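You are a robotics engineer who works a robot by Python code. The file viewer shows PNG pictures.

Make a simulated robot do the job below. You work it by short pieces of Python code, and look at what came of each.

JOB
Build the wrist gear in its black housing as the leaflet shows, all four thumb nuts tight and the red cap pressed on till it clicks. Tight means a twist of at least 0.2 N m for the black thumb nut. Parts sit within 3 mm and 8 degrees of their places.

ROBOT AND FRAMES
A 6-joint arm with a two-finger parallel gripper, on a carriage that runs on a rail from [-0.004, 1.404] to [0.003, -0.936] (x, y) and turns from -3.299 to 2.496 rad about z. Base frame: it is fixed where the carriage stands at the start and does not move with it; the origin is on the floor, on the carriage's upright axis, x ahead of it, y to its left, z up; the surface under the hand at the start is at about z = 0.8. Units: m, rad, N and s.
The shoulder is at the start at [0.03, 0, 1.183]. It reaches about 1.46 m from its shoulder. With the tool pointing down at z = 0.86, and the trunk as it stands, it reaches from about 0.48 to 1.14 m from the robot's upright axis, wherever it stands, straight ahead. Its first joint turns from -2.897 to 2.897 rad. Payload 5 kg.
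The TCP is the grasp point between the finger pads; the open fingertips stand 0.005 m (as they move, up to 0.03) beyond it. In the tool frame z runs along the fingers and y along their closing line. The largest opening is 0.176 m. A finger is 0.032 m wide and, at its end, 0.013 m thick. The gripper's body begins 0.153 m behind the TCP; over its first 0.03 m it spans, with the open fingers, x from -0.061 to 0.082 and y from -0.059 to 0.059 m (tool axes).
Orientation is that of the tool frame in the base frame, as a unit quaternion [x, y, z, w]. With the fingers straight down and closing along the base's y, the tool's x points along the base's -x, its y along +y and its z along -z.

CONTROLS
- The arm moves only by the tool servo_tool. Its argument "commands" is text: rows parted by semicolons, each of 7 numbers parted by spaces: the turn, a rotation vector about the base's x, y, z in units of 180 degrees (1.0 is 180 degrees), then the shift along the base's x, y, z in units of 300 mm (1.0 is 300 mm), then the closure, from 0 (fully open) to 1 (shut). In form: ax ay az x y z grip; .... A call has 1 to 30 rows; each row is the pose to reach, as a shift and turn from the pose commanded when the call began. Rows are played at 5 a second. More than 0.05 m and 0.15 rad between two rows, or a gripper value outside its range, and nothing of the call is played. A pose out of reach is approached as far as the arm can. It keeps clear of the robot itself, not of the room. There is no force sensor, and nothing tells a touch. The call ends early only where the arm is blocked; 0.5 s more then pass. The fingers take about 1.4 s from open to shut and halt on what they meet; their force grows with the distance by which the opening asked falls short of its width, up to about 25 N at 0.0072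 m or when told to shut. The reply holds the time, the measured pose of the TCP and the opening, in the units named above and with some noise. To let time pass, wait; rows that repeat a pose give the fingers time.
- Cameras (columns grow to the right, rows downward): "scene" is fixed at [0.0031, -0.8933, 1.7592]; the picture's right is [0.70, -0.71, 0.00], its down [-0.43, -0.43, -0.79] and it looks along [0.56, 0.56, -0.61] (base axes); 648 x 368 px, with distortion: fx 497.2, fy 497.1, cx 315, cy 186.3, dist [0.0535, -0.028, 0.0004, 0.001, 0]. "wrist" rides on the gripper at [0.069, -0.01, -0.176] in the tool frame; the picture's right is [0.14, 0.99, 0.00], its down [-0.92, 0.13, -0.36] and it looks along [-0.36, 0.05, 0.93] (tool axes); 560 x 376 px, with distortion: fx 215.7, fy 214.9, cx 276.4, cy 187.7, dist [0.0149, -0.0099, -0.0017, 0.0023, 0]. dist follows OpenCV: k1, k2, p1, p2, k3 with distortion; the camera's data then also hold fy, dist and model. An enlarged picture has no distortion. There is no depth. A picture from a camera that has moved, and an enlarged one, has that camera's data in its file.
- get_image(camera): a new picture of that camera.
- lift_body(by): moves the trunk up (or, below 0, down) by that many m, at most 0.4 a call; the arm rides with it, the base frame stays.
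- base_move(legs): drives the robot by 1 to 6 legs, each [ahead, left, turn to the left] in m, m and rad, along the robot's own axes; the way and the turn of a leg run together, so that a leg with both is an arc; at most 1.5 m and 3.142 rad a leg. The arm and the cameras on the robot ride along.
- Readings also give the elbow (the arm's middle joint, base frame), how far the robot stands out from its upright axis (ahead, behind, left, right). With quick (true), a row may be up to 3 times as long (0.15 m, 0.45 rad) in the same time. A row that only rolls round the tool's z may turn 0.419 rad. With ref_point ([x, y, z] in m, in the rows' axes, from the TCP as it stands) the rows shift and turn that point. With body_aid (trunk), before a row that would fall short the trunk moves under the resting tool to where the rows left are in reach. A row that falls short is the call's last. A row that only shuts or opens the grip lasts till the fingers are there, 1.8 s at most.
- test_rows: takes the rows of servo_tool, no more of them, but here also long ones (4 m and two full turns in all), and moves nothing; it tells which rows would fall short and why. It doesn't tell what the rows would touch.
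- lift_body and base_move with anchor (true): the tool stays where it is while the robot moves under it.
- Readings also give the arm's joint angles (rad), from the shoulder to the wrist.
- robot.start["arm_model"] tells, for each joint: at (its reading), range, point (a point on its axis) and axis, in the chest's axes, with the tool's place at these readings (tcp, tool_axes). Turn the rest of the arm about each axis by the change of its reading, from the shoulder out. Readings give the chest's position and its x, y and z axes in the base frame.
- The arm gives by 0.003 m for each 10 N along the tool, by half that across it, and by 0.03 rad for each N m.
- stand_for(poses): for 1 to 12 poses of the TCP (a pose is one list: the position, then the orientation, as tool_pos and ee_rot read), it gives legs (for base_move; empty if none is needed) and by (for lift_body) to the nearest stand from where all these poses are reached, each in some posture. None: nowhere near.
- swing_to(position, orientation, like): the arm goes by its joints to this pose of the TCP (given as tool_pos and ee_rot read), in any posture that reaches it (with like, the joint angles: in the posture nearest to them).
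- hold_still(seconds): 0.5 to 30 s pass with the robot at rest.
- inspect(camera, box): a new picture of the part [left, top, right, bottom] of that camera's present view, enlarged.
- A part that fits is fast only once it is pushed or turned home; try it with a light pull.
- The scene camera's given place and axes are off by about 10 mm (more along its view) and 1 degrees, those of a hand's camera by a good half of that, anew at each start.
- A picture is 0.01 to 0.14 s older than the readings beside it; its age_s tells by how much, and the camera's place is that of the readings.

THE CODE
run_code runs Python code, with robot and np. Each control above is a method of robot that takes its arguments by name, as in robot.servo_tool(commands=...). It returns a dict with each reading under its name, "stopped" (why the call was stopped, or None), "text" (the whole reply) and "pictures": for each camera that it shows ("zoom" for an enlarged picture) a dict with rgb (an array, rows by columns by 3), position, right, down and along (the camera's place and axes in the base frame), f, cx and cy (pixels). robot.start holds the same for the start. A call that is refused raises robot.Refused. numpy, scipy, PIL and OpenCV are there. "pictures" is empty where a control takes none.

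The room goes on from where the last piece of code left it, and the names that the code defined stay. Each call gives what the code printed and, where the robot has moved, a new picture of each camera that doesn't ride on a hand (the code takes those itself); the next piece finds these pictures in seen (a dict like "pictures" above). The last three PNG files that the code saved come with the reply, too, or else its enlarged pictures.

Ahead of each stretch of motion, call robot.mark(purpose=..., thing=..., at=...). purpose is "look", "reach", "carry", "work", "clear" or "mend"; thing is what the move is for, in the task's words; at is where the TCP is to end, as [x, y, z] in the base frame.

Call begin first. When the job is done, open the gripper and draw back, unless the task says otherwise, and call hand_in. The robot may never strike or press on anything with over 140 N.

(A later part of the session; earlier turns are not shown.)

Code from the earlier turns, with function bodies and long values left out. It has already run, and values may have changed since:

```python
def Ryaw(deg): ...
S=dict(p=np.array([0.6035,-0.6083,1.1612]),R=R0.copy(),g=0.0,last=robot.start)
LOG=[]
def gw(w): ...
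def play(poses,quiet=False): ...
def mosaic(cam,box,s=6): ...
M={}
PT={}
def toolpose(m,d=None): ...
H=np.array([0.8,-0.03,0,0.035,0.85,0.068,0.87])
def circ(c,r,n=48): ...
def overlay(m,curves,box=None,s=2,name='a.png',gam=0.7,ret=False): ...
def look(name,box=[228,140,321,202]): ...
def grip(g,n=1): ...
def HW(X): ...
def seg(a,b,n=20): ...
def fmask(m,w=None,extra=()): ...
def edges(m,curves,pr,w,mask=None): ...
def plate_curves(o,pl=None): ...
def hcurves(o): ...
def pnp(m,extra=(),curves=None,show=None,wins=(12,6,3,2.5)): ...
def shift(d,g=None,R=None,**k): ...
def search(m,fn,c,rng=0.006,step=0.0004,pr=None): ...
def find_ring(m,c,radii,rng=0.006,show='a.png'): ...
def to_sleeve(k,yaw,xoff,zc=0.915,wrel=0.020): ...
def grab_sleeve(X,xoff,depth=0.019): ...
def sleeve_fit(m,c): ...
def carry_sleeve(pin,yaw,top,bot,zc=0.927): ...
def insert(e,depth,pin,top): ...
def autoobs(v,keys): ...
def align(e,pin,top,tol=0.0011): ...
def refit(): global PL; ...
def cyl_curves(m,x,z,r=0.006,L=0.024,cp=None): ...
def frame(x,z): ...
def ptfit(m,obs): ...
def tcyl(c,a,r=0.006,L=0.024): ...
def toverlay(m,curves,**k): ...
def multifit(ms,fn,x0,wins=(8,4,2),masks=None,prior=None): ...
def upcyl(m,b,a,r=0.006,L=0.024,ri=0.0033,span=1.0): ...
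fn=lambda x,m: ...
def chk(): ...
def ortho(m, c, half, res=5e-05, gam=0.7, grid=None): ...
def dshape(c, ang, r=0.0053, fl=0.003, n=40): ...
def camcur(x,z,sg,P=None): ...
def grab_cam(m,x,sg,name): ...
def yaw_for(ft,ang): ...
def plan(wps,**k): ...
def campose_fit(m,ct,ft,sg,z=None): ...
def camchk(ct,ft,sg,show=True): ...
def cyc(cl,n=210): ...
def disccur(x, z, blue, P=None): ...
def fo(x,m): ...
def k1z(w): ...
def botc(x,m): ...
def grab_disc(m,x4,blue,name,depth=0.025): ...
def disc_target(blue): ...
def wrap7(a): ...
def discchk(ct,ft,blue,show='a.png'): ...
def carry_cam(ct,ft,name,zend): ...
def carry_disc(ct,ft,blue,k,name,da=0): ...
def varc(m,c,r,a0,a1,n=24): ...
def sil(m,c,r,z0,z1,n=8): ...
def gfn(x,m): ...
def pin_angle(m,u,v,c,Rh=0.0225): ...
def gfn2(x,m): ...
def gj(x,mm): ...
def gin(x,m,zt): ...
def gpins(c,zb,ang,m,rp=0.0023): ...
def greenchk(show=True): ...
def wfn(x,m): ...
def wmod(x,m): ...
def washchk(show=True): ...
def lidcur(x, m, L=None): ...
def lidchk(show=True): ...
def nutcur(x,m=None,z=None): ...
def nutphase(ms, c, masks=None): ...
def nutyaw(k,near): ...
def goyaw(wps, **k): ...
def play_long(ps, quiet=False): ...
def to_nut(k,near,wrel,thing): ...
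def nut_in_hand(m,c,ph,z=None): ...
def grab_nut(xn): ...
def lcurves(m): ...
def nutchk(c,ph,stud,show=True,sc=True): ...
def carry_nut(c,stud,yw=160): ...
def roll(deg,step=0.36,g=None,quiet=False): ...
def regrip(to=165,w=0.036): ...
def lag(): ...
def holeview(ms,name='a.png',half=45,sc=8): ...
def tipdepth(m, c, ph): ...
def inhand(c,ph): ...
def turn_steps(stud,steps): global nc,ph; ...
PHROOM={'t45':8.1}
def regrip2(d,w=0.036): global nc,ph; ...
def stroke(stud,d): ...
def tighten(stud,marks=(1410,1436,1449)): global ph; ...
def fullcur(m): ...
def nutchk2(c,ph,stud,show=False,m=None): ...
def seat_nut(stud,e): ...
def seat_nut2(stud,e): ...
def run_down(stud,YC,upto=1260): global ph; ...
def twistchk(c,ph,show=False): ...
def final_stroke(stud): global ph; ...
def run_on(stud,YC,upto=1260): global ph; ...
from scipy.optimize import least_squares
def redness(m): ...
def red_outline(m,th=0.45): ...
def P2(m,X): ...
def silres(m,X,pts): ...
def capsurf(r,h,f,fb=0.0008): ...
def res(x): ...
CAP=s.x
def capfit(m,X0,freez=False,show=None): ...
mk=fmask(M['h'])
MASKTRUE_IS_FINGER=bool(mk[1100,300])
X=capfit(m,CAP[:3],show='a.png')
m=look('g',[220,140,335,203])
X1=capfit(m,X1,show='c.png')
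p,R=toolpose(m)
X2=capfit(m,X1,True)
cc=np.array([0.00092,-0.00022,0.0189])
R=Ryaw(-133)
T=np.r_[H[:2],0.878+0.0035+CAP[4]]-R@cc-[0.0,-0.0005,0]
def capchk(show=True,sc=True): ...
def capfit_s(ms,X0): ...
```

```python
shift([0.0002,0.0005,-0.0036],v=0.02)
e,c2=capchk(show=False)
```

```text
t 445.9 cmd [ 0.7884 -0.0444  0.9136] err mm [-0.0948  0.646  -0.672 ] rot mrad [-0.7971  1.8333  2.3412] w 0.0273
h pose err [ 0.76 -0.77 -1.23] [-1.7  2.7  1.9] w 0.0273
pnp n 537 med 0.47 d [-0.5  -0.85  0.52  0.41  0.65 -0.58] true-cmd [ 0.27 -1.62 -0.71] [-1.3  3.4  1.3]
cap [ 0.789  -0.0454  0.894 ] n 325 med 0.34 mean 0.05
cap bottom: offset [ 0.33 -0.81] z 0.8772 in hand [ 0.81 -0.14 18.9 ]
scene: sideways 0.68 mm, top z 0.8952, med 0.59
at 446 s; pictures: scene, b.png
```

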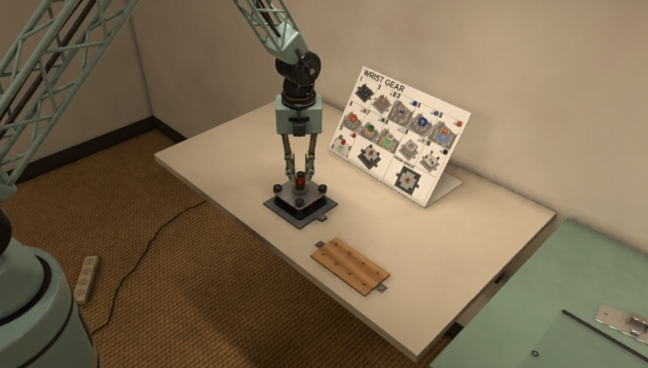

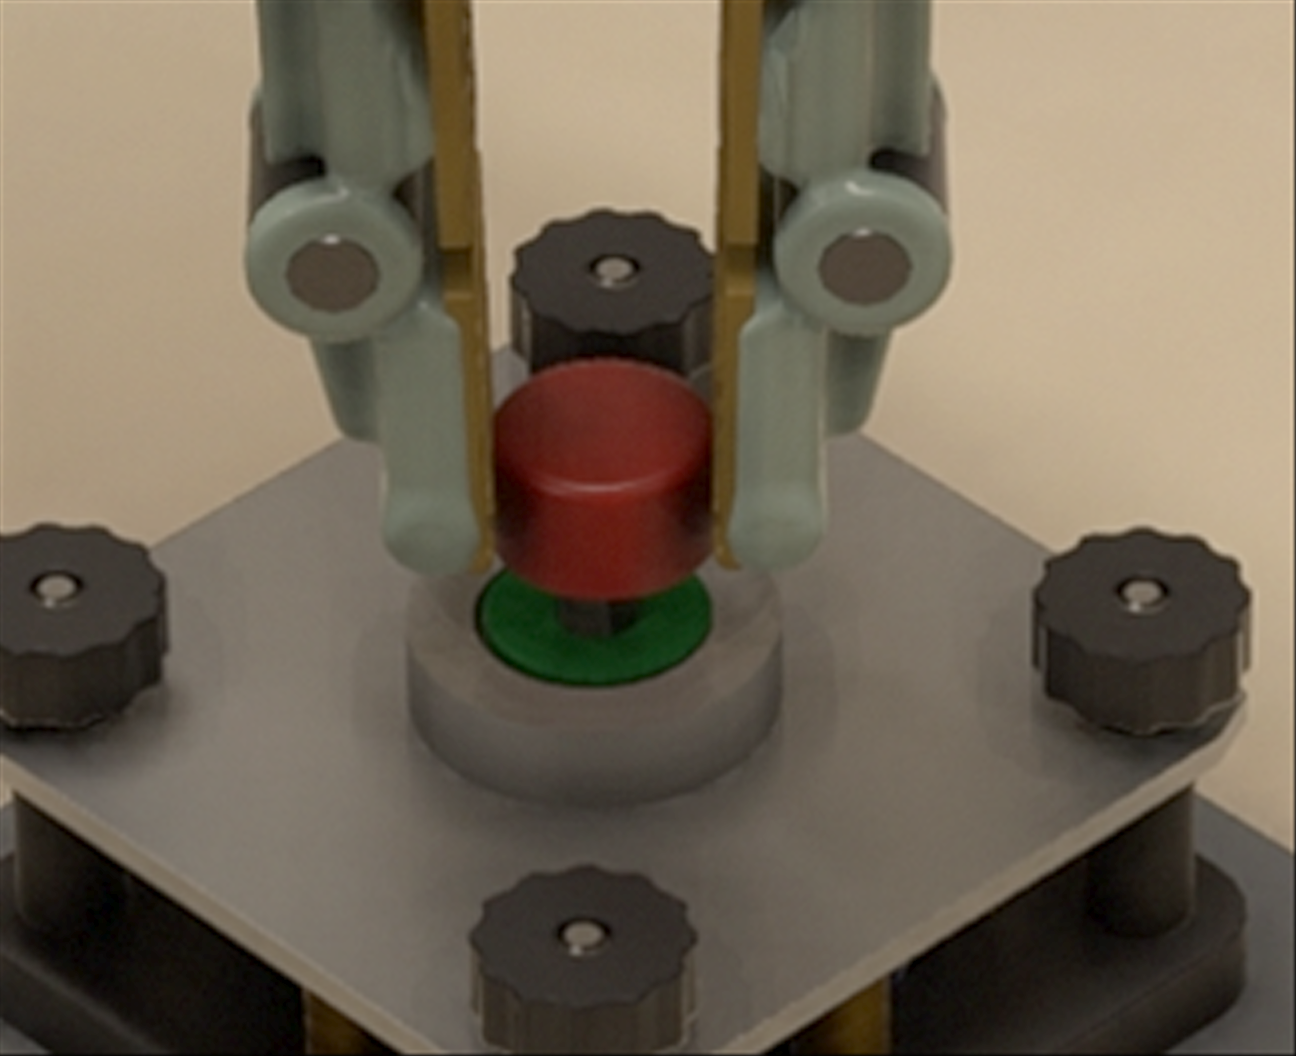

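```python
shift([0.0,0.0006,-0.0040],v=0.02)
e,c2=capchk(show=False)
```

```text
t 446.7 cmd [ 0.7884 -0.0438  0.9096] err mm [ 0.7052 -0.354  -0.172 ] rot mrad [-0.7971  1.8333  2.3412] w 0.0273
h pose err [-0.55 -0.12 -1.57] [-1.3  2.4  2.4] w 0.0273
pnp n 527 med 0.45 d [ 0.67 -0.73  1.54  0.03  0.37 -0.84] true-cmd [ 0.12 -0.85 -0.03] [-1.3  2.8  1.5]
cap [ 0.7889 -0.044   0.8906] n 328 med 0.36 mean 0.11
cap bottom: offset [0.19 0.58] z 0.8739 in hand [ 0.81 -0.15 18.9 ]
scene: sideways 0.02 mm, top z 0.8924, med 0.73
at 447 s; pictures: scene, b.png
```

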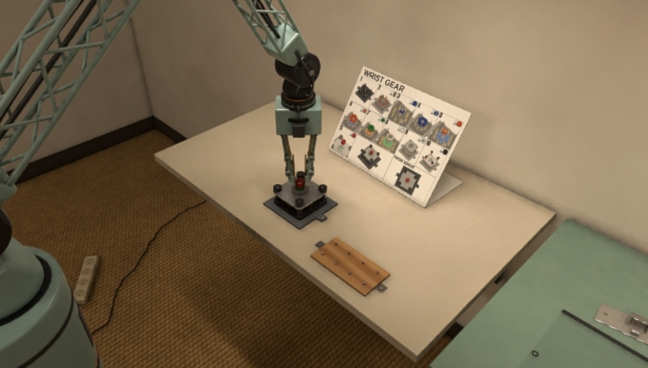

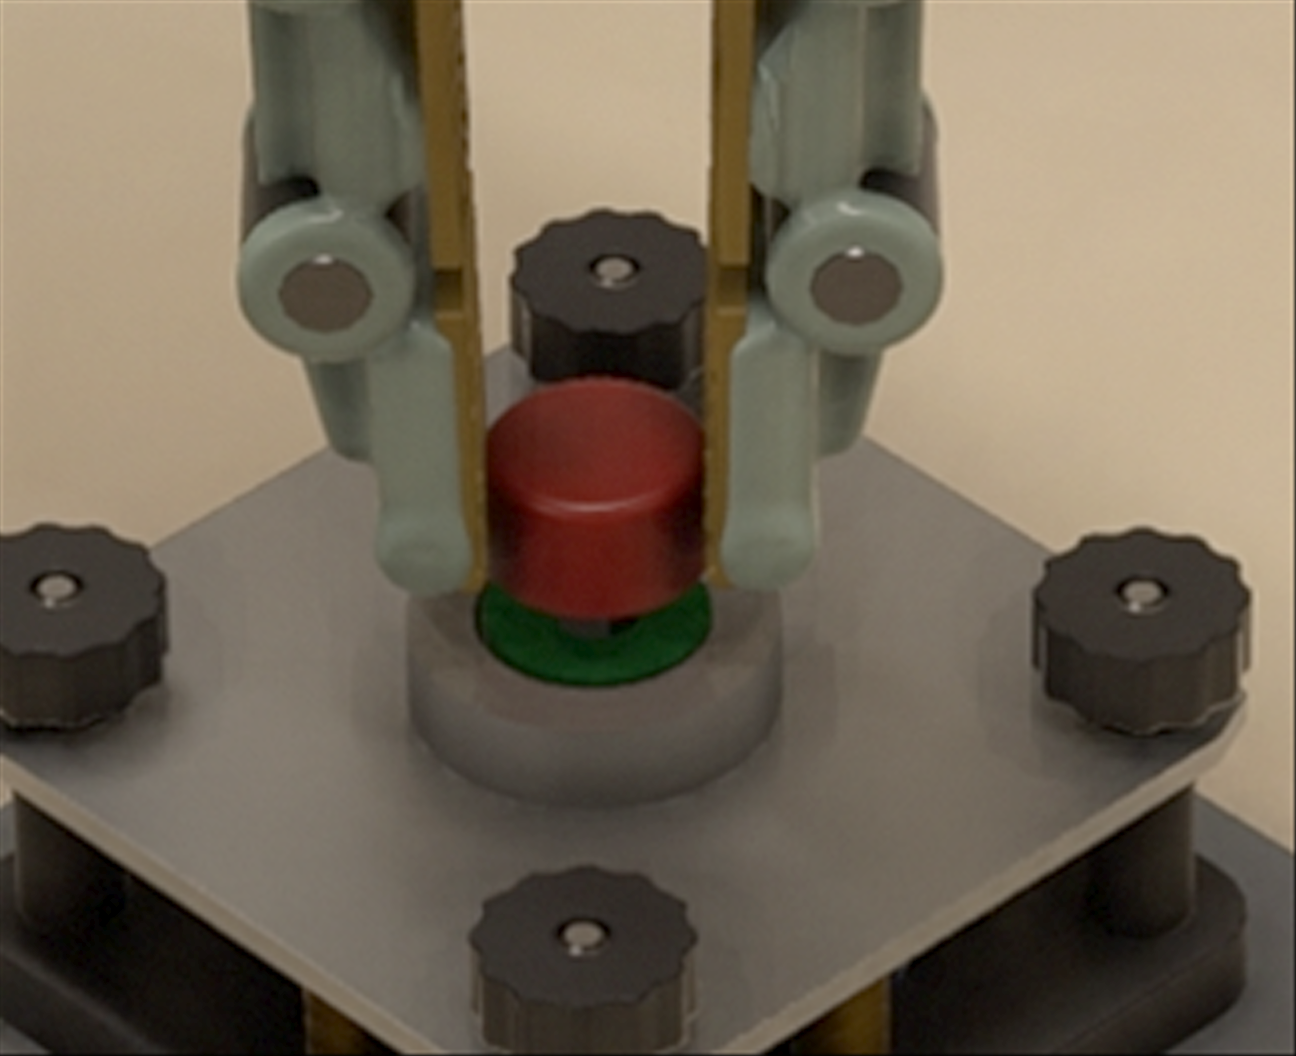

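```python
robot.mark(purpose='work',thing='red cap',at=(S['p']-[0,0,0.012]).tolist())
shift([0.0,-0.0001,-0.0085],v=0.015)
e,c2=capchk(show=False)
```

```text
t 448.0 cmd [ 0.7884 -0.0439  0.9011] err mm [-0.2948 -0.854   0.828 ] rot mrad [1.0362 2.6304 2.3412] w 0.0273
h pose err [-1.42 -2.35  2.31] [-0.4  5.5  2. ] w 0.0273
pnp n 520 med 0.51 d [ 1.65  0.61 -0.9   0.08 -1.75 -0.46] true-cmd [ 0.23 -1.74  1.41] [-0.4  3.8  1.5]
cap [ 0.789  -0.0449  0.8836] n 329 med 0.40 mean 0.24
cap bottom: offset [ 0.25 -0.33] z 0.8668 in hand [ 0.83 -0.2  18.9 ]
scene: sideways 0.25 mm, top z 0.8838, med 0.91
at 448 s; pictures: scene, b.png
```

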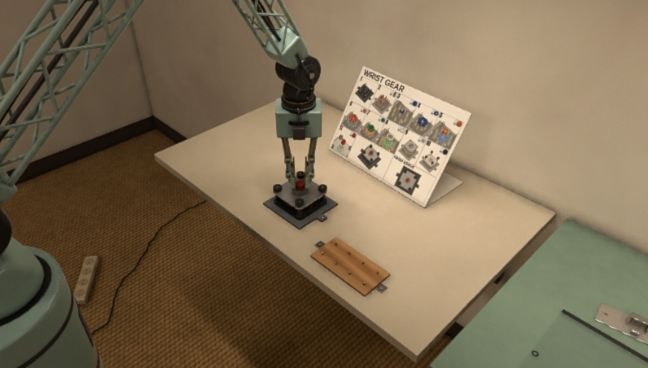

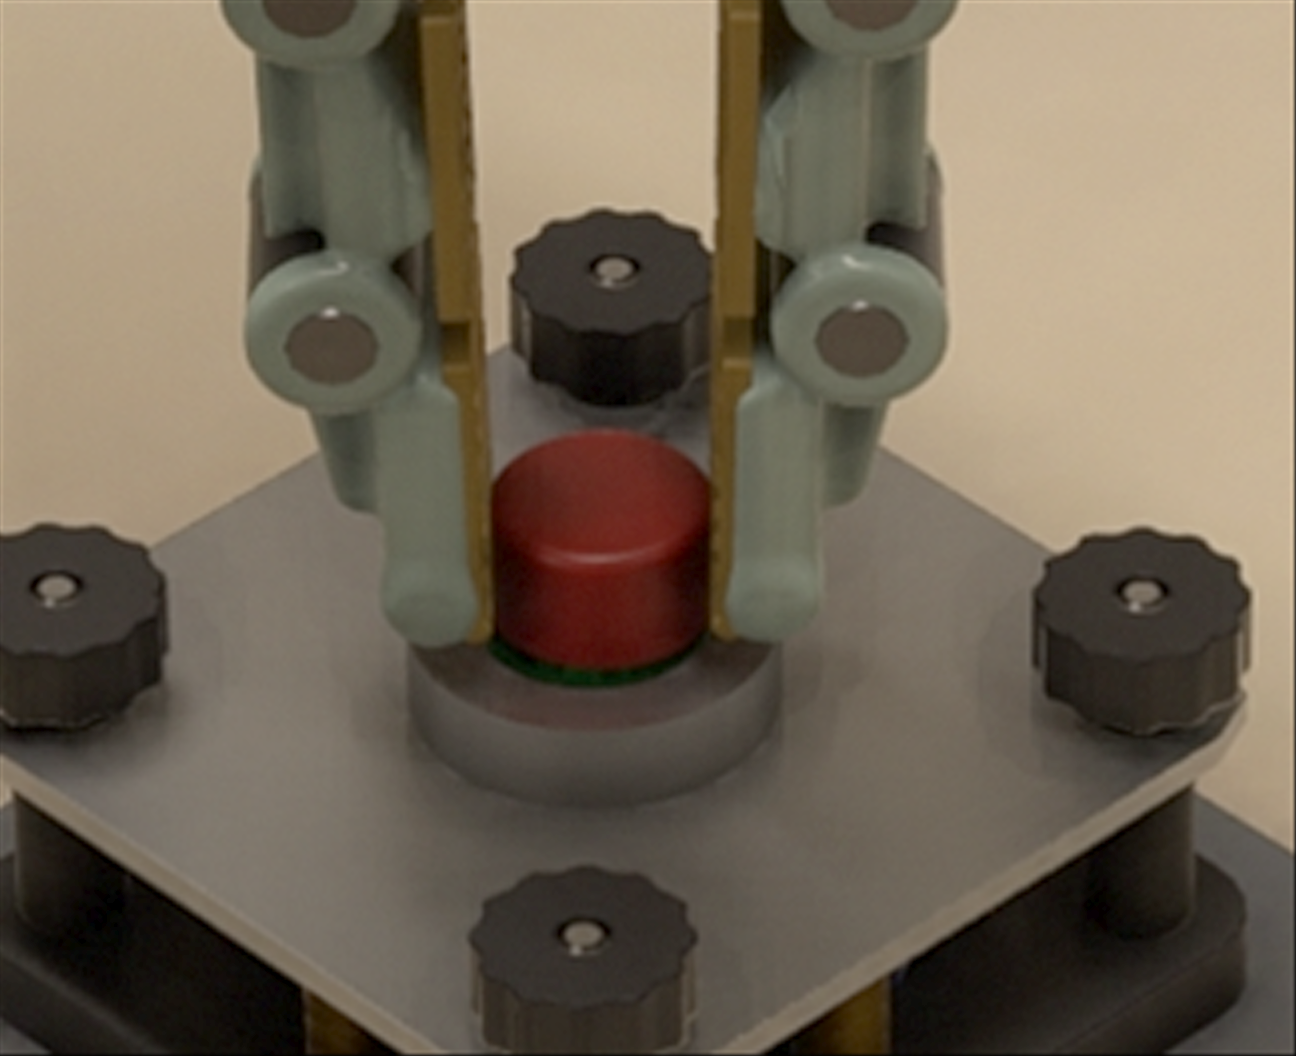

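```python
M['s0']=M['s']
shift([0.0,0.0,-0.005],v=0.012)
e,c2=capchk(show=False)
```

```text
t 449.2 cmd [ 0.7884 -0.0439  0.8961] err mm [-0.7948 -0.354   5.128 ] rot mrad [ 0.7971 -1.8333  2.3412] w 0.0273
h pose err [-0.69 -1.82  6.  ] [-0.4  0.7  1.6] w 0.0273
pnp n 523 med 0.47 d [ 0.44  0.34 -0.78  0.39  0.09 -0.65] true-cmd [-0.25 -1.48  5.22] [0.  0.8 1. ]
cap [ 0.7886 -0.0447  0.8824] n 331 med 0.45 mean 0.24
cap bottom: offset [-0.11 -0.03] z 0.8656 in hand [ 0.87 -0.21 18.9 ]
scene: sideways -0.10 mm, top z 0.8827, med 0.64
at 449 s; pictures: scene, b.png
```

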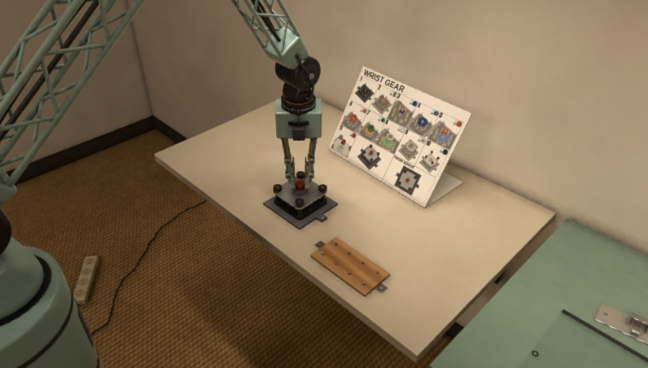

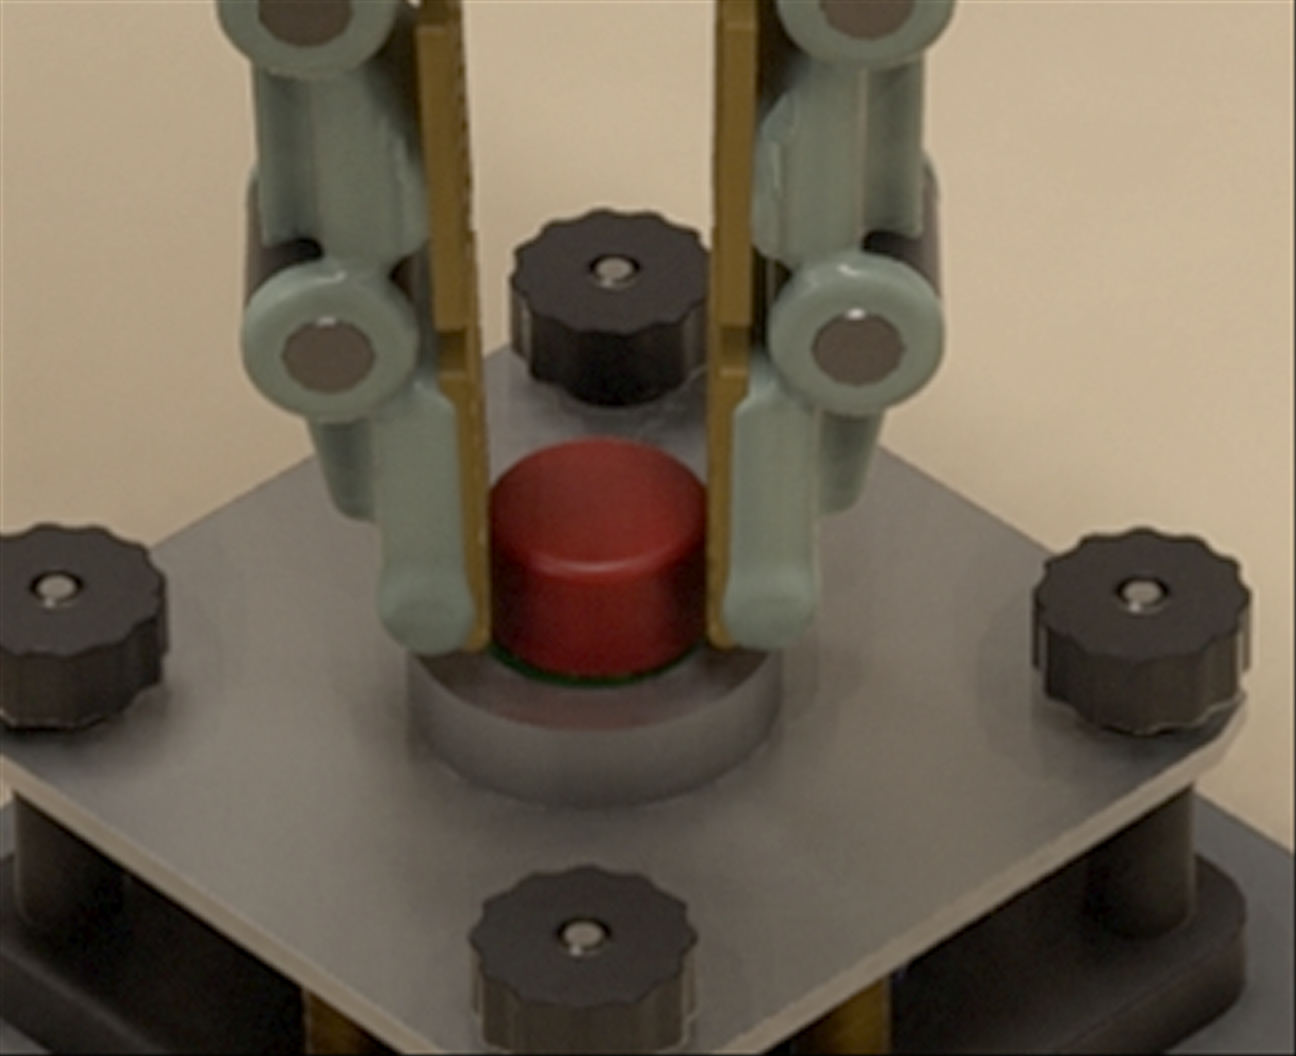

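```python
M['s1']=M['s']
shift([0.0,0.0,-0.0035],v=0.012)
e,c2=capchk(show=False)
```

```text
t 449.9 cmd [ 0.7884 -0.0439  0.8926] err mm [-0.7948 -0.354   8.528 ] rot mrad [0.     0.     2.3412] w 0.0273
h pose err [-0.62 -1.87  9.31] [-0.   1.5  1.7] w 0.0273
pnp n 528 med 0.46 d [ 0.4   0.39 -0.65  0.37  0.18 -0.65] true-cmd [-0.22 -1.48  8.67] [0.3 1.6 1.1]
cap [ 0.7886 -0.0447  0.8823] n 331 med 0.45 mean 0.25
cap bottom: offset [-0.11 -0.04] z 0.8656 in hand [ 0.85 -0.2  18.9 ]
scene: sideways -0.09 mm, top z 0.8828, med 0.68
at 450 s; pictures: scene, b.png
```

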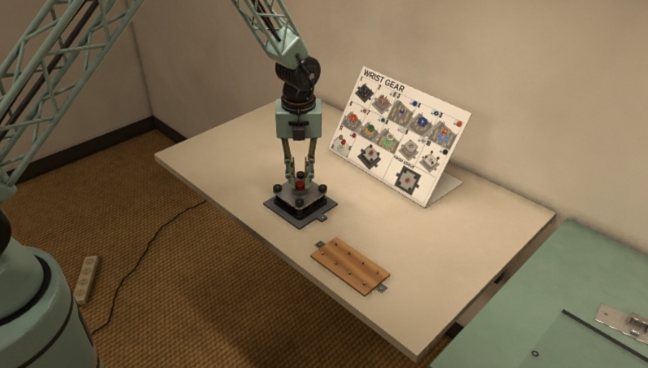

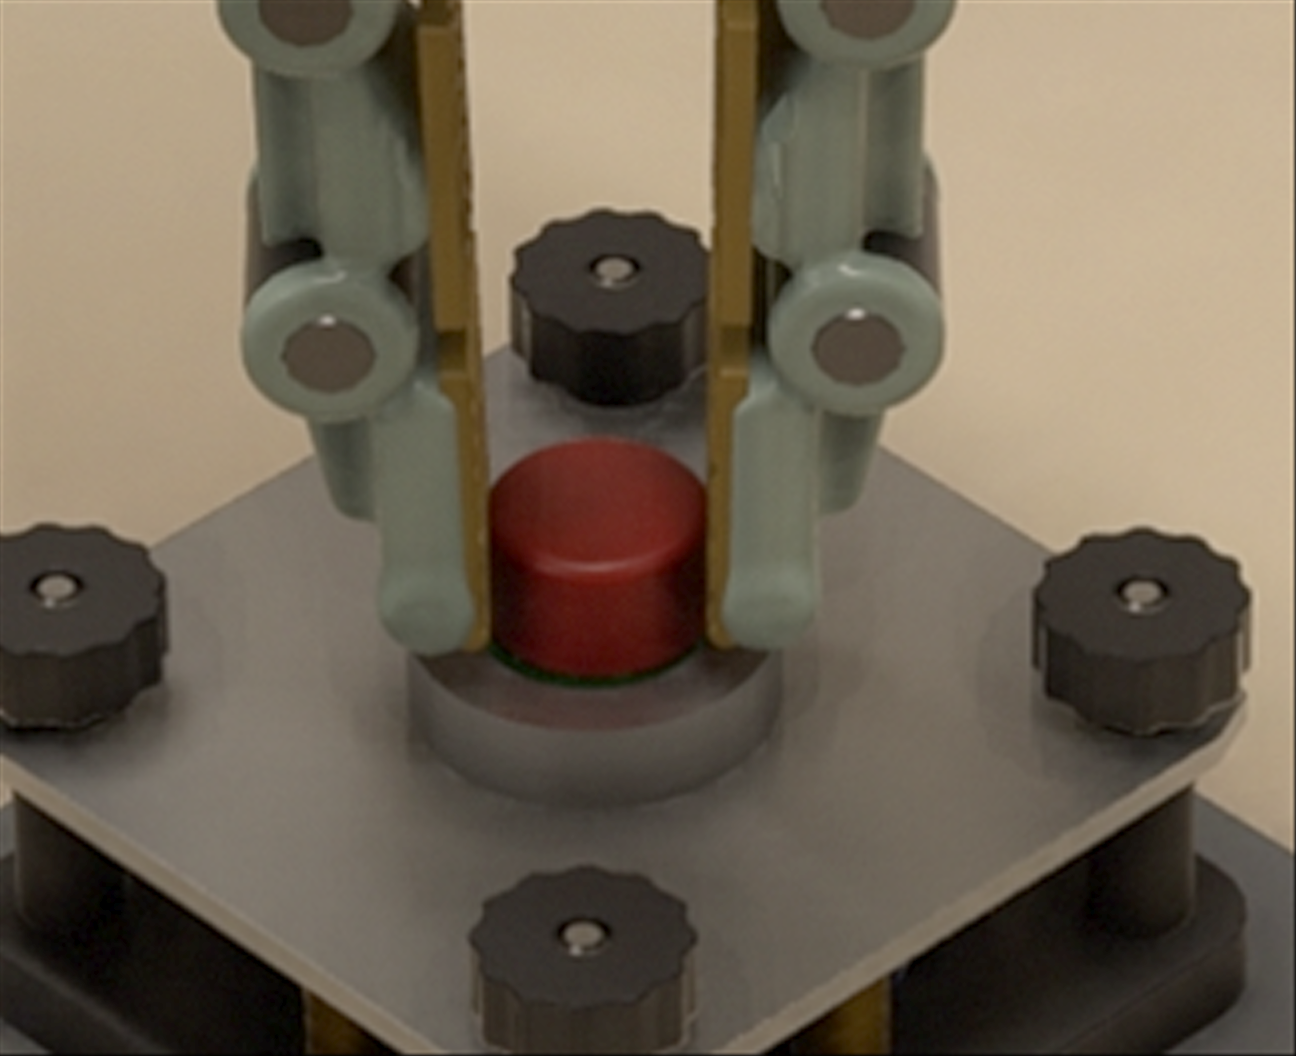

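```python
robot.mark(purpose='work',thing='red cap',at=[S['p'][0],S['p'][1],0.9012])
shift([0.0,0.0,0.9033-S['p'][2]],v=0.02)
e,c2=capchk(show=False)
```

```text
t 451.2 cmd [ 0.7884 -0.0439  0.9033] err mm [-0.6948 -0.354  -2.3   ] rot mrad [1.0362 2.6304 2.3412] w 0.0273
h pose err [-1.52 -1.64 -2.94] [-1.1  4.3  1.6] w 0.0273
pnp n 528 med 0.49 d [ 1.39  0.2   0.78  0.54 -0.85 -0.37] true-cmd [-0.13 -1.44 -2.16] [-0.5  3.4  1.2]
cap [ 0.7886 -0.0447  0.8822] n 336 med 0.49 mean 0.28
cap bottom: offset [-0.16 -0.08] z 0.8655 in hand [ 0.76 -0.22 18.9 ]
scene: sideways -0.11 mm, top z 0.8827, med 0.65
at 451 s; pictures: scene, b.png
```

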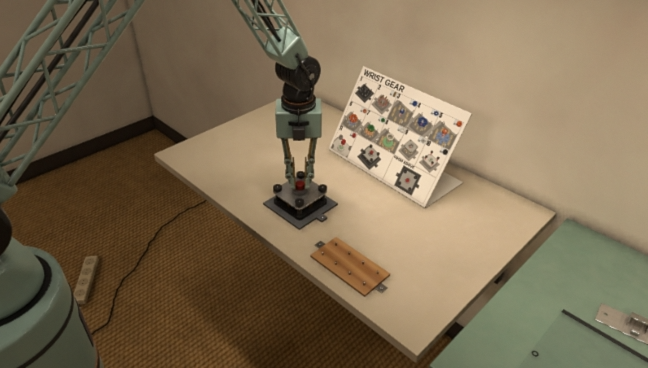

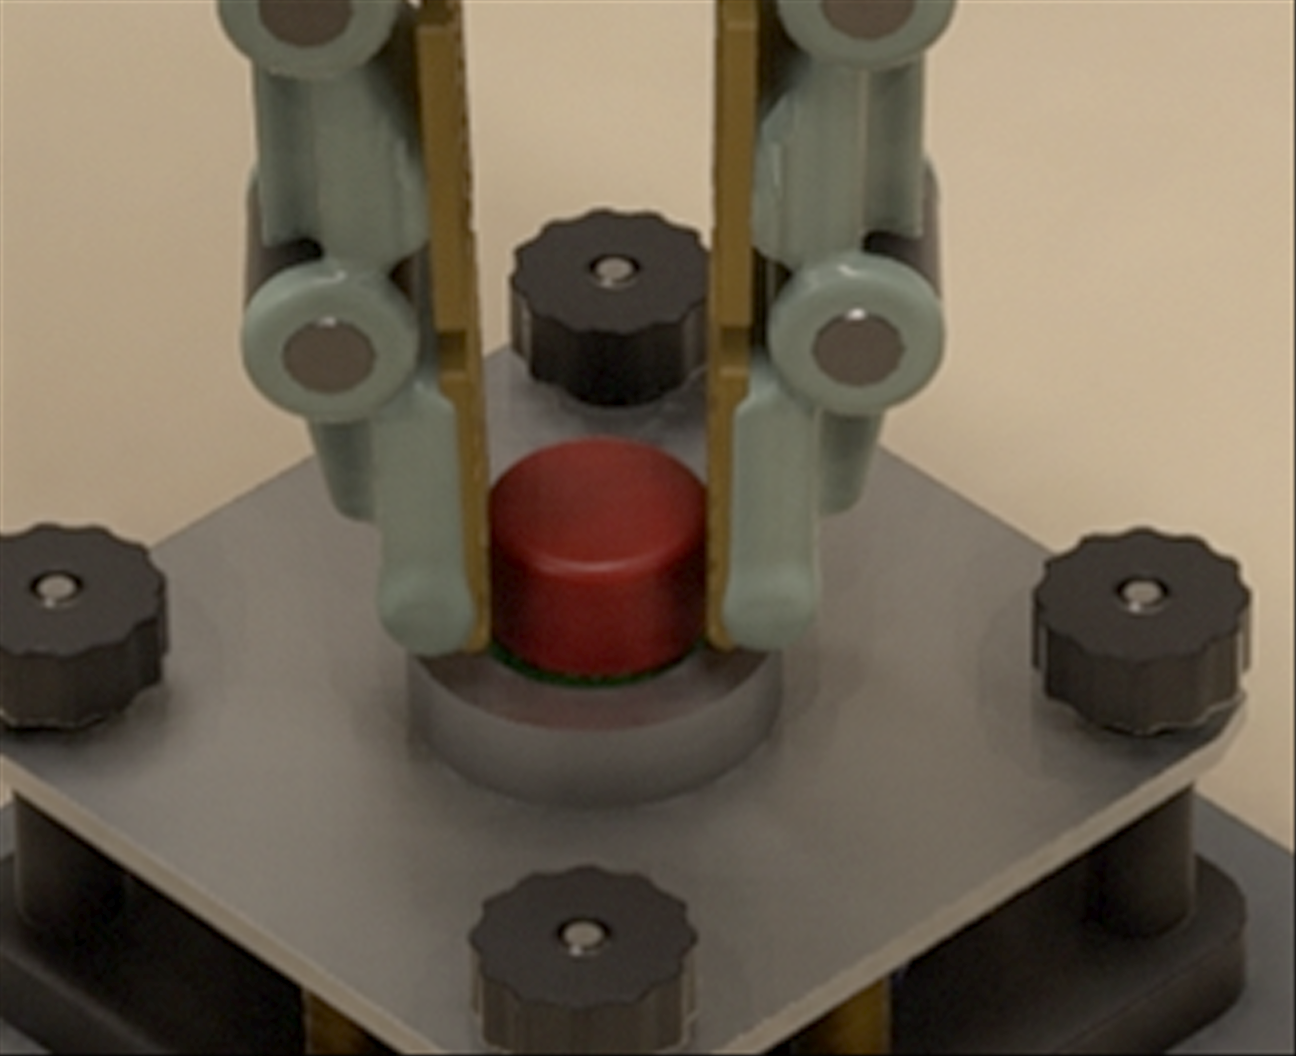

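```python
shift([0.0,0.0,0.0010],v=0.02)
e,c2=capchk(show=False)
```

```text
t 451.9 cmd [ 0.7884 -0.0439  0.9043] err mm [ 0.7052  0.146  -0.7   ] rot mrad [0.     0.     2.3412] w 0.0273
h pose err [-0.12 -0.89  1.11] [-0.   2.  -0.2] w 0.0273
pnp n 526 med 0.47 d [ 0.21 -0.61 -0.78 -0.48 -0.56  1.13] true-cmd [ 0.08 -1.5   0.33] [-0.5  1.4  1. ]
cap [ 0.7889 -0.0448  0.8857] n 330 med 0.51 mean 0.30
cap bottom: offset [ 0.17 -0.15] z 0.8690 in hand [ 0.78 -0.17 18.9 ]
scene: sideways 0.00 mm, top z 0.8861, med 0.94
at 452 s; pictures: scene, b.png
```

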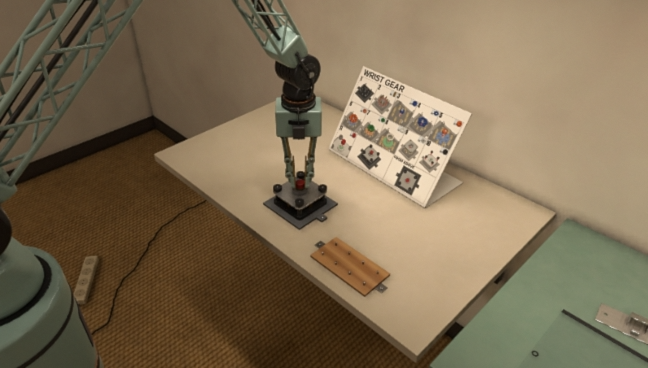

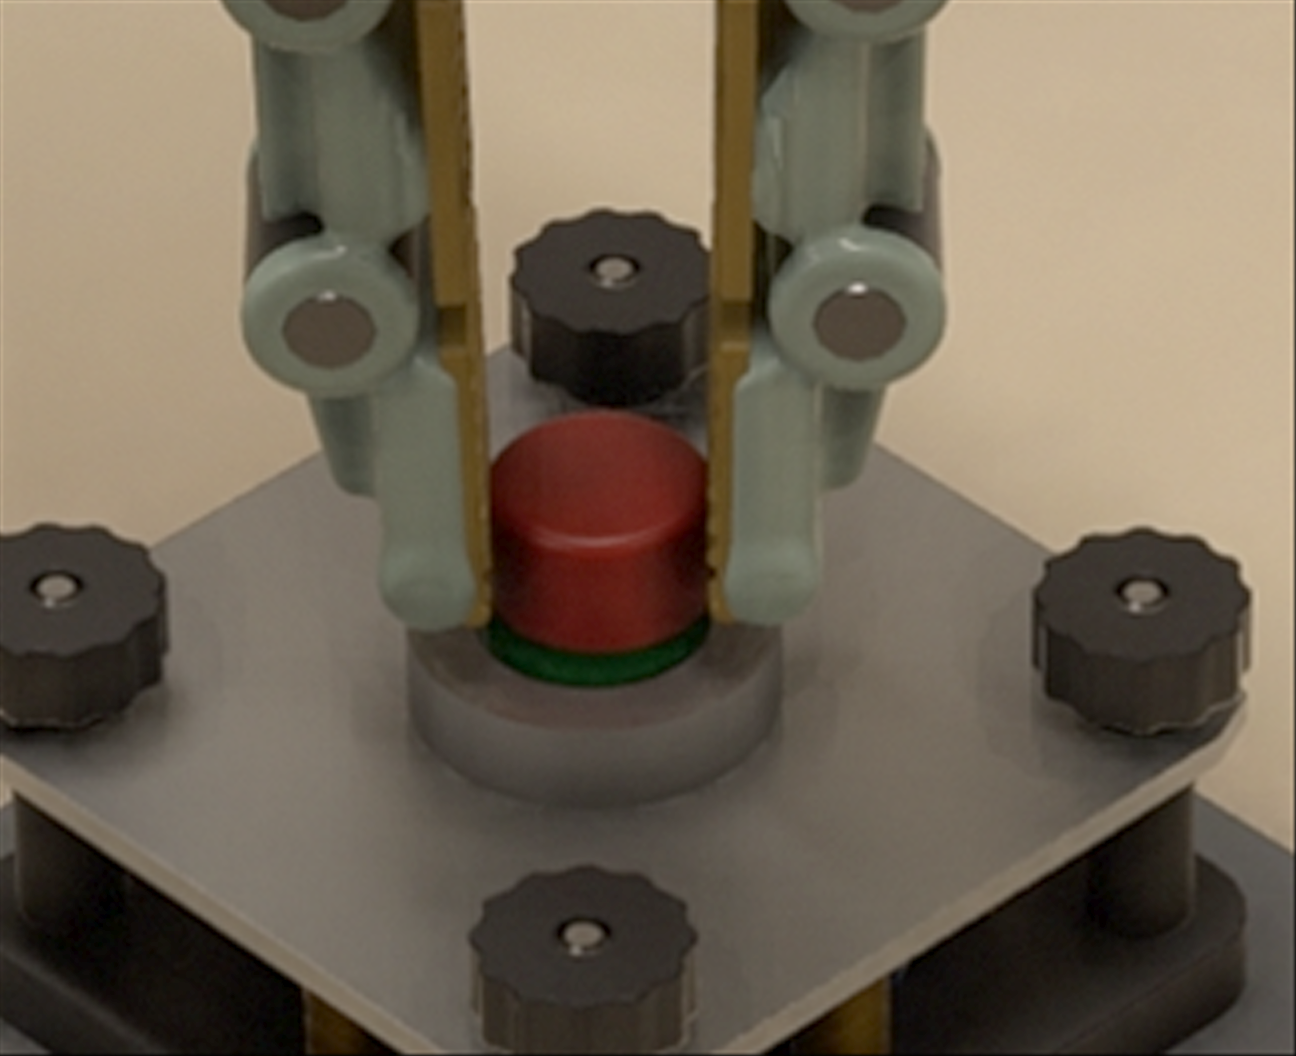

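```python
robot.mark(purpose='work',thing='red cap',at=(S['p']+[0,0,0.013]).tolist())
shift([0.0,0.0,0.013],v=0.04)
e,c2=capchk(show=False)
```

```text
t 453.0 cmd [ 0.7884 -0.0439  0.9173] err mm [-0.7948  0.546  -0.8   ] rot mrad [1.0362 2.6304 2.3412] w 0.0273
h pose err [-1.17 -1.15  1.25] [0.4 1.  3.1] w 0.0273
pnp n 555 med 0.47 d [ 0.39 -0.34 -1.76 -0.33  0.79 -1.52] true-cmd [-0.78 -1.49 -0.52] [0.1 1.8 1.5]
cap [ 0.788  -0.0447  0.8979] n 321 med 0.43 mean 0.30
cap bottom: offset [-0.72 -0.12] z 0.8811 in hand [ 0.78 -0.18 18.9 ]
scene: sideways -0.65 mm, top z 0.8989, med 0.66
at 453 s; pictures: scene, b.png
```

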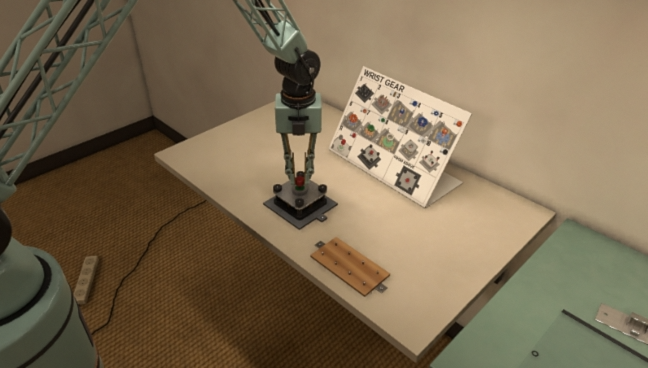

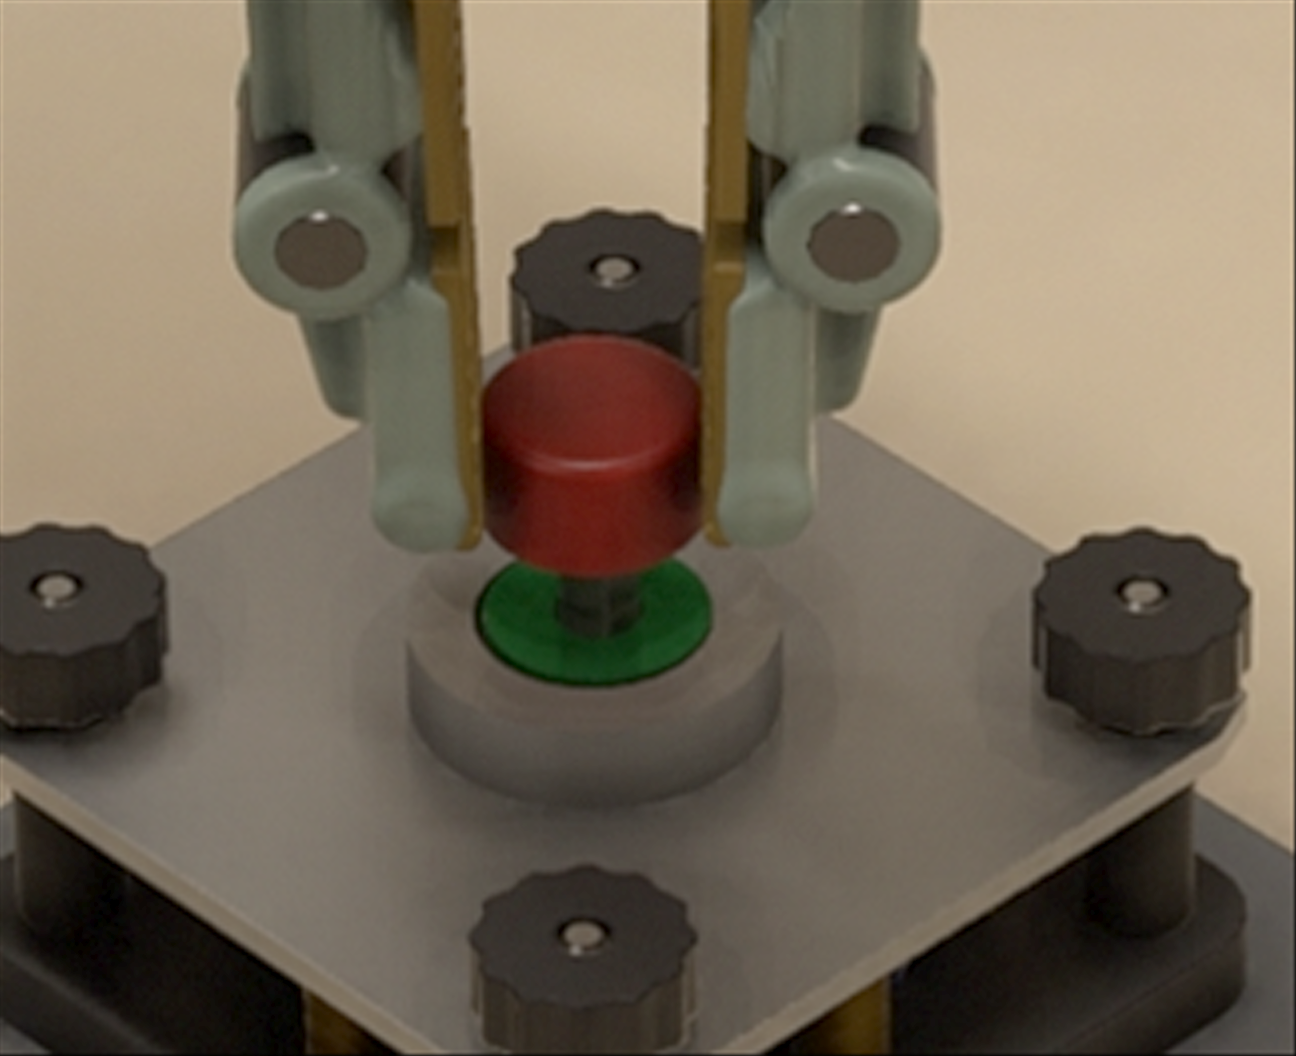

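```python
robot.mark(purpose='work',thing='red cap',at=[0.7886,-0.0439,0.9012])
shift([0.0002,0.0,0.9080-S['p'][2]],v=0.02)
e,c2=capchk(show=False)
if e[2]<0.8738 and np.linalg.norm(e[:2])<0.001:
    shift([0.0,0.0,0.8930-S['p'][2]],v=0.015)
    e,c2=capchk(show=False)
```

```text
t 454.2 cmd [ 0.7886 -0.0439  0.908 ] err mm [-0.1948  0.146   0.2   ] rot mrad [-0.7971  1.8333  2.3412] w 0.0273
h pose err [ 0.55 -1.75  1.67] [-2.2  2.8  1.9] w 0.0273
pnp n 527 med 0.48 d [-0.61  0.94 -1.78  0.35  0.9  -0.82] true-cmd [-0.06 -0.81 -0.12] [-1.8  3.7  1.1]
cap [ 0.7889 -0.0441  0.889 ] n 330 med 0.51 mean 0.30
cap bottom: offset [0.13 0.48] z 0.8722 in hand [ 0.76 -0.18 18.9 ]
scene: sideways 0.01 mm, top z 0.8909, med 0.71
t 455.9 cmd [ 0.7886 -0.0439  0.893 ] err mm [-1.5948 -0.054   7.9   ] rot mrad [1.8333 0.7971 2.3412] w 0.0273
h pose err [-1.63 -1.17  7.75] [1.1 2.1 1.7] w 0.0273
pnp n 527 med 0.46 d [ 1.25 -0.33  0.31 -0.32 -0.76 -0.26] true-cmd [-0.39 -1.5   8.06] [0.8 1.4 1.5]
cap [ 0.7885 -0.0447  0.8822] n 337 med 0.53 mean 0.31
cap bottom: offset [-0.14 -0.09] z 0.8654 in hand [ 0.76 -0.22 18.9 ]
scene: sideways -0.11 mm, top z 0.8827, med 0.67
at 456 s; pictures: scene, b.png
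```

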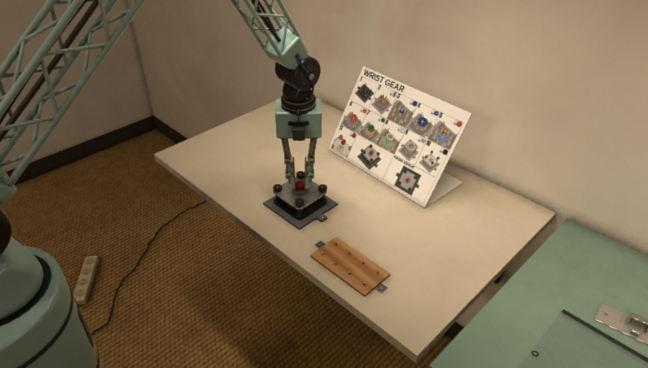

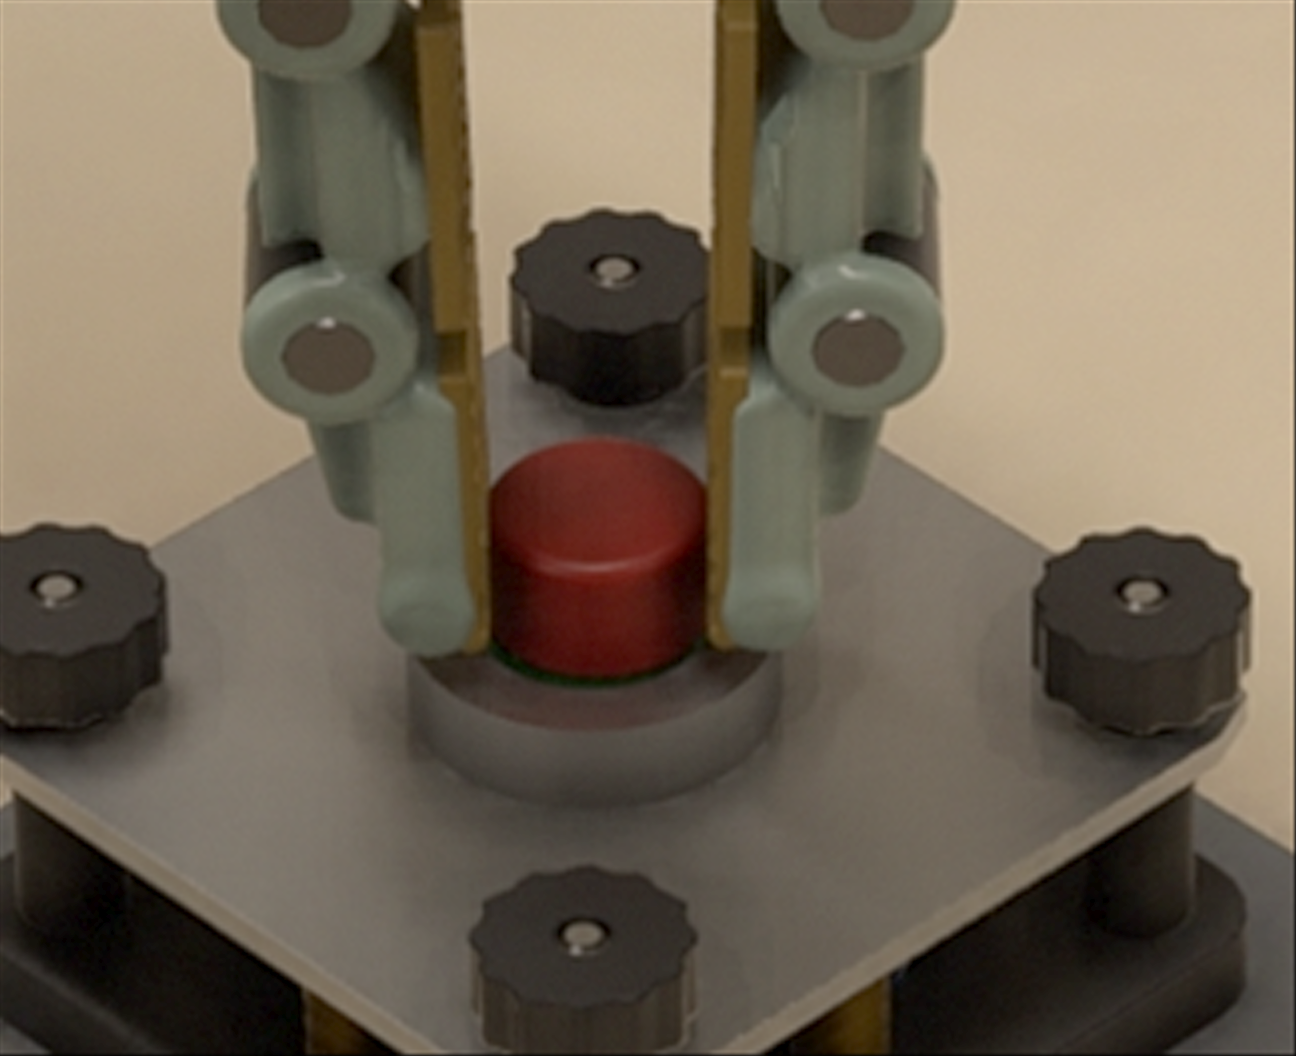

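```python
shift([0.0,0.0,0.9028-S['p'][2]],v=0.015)
e,c2=capchk(show=False)
```

```text
t 457.2 cmd [ 0.7886 -0.0439  0.9028] err mm [-1.4948 -0.054  -1.9   ] rot mrad [0.239  4.4637 2.3412] w 0.0273
h pose err [-1.41 -0.66 -1.23] [0.3 6.3 2.8] w 0.0273
pnp n 528 med 0.50 d [ 1.12 -0.78 -0.48 -0.26 -0.74 -1.08] true-cmd [-0.29 -1.44 -1.71] [0.  5.5 1.7]
cap [ 0.7886 -0.0447  0.8822] n 330 med 0.51 mean 0.31
cap bottom: offset [-0.2 -0.1] z 0.8654 in hand [ 0.73 -0.19 18.9 ]
scene: sideways -0.11 mm, top z 0.8827, med 0.69
at 457 s; pictures: scene, b.png
```

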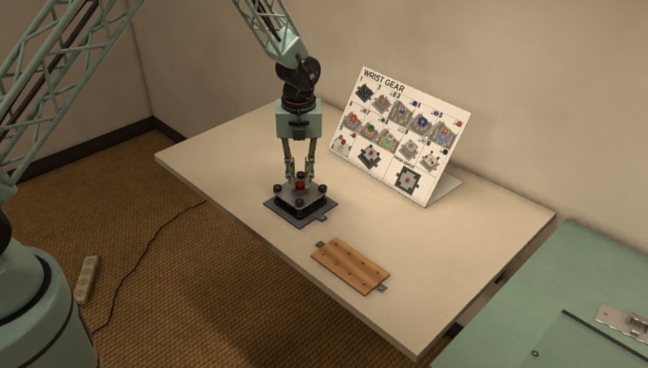

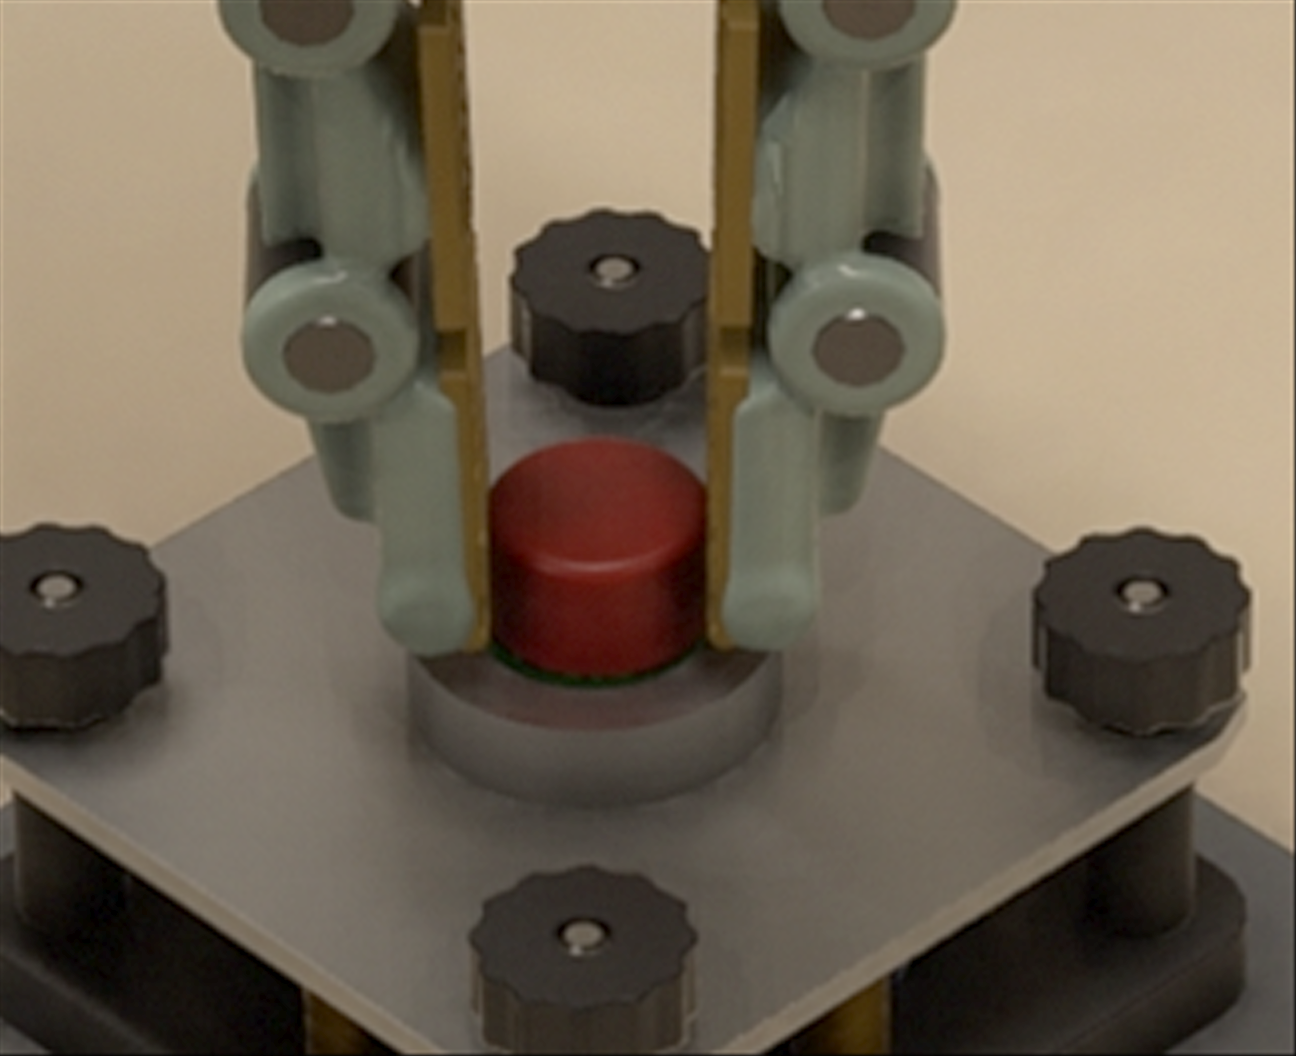

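```python
END=np.array([0.72,-0.044,1.04])
robot.mark(purpose='clear',thing='red cap',at=END.tolist())
p0=S['p']-[0,0,0.0015]
play([(p0,S['R'],1.0),(p0,S['R'],gw(0.046))])
goyaw([([p0[0],p0[1],0.95],None,None),(END,None,0.0)],v=0.2,w=0.7,rad=0.03)
ms=mosaic('scene',[248,160,356,231]);M['s']=ms;overlay(ms,[],None,2.2,'a.png',gam=0.7)
capfit_s(ms,np.r_[H[:2],0.8827])
m=look('f',[170,30,400,230]);cur=fullcur(m);p,R=pnp(m,curves=cur);overlay(m,[],None,1,'b.png')
for k in PHROOM:
    x=multifit([m],lambda x,m:nutcur(x,z=PT[k][2]-0.0003),np.r_[PT[k][:2],np.radians(PHROOM[k])],wins=(3,2),masks=[fmask(m)]);print(k,((x[:2]-PT[k][:2])*1e3).round(2),'phase %.1f was %.1f'%(np.degrees(x[2]),PHROOM[k]))
print(LOG[-1][5])
```

```text
t 457.9 cmd [ 0.7886 -0.0439  0.9013] err mm [ 1.1052  1.646  -1.    ] rot mrad [-1.5949  3.6681  0.5081] w 0.0462
t 460.4 cmd [ 0.72  -0.044  1.04 ] err mm [-0.6  0.7 -0.9] rot mrad [0.     0.     0.5081] w 0.1755
scene: sideways -0.13 mm, top z 0.8825, med 0.67
f pose err [-1.59 -0.95  0.15] [-0.5  2.3  3.1] w 0.1755
pnp n 792 med 0.47 d [ 0.71  0.22 -1.24 -0.27 -2.6  -0.32] true-cmd [-0.88 -0.73 -1.09] [-0.8 -0.3  2.8]
multifit n 152 med 0.39
t45 [ 0.11 -0.01] phase 25.1 was 25.3
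multifit n 154 med 0.38
t135 [ 0.22 -0.08] phase 25.8 was 25.6
multifit n 157 med 0.26
t315 [ 0.07 -0.09] phase 14.6 was 14.3
multifit n 144 med 0.28
t225 [-0.14 -0.19] phase 15.7 was 15.5
0.1755
at 460 s; pictures: scene, a.png, b.png
```

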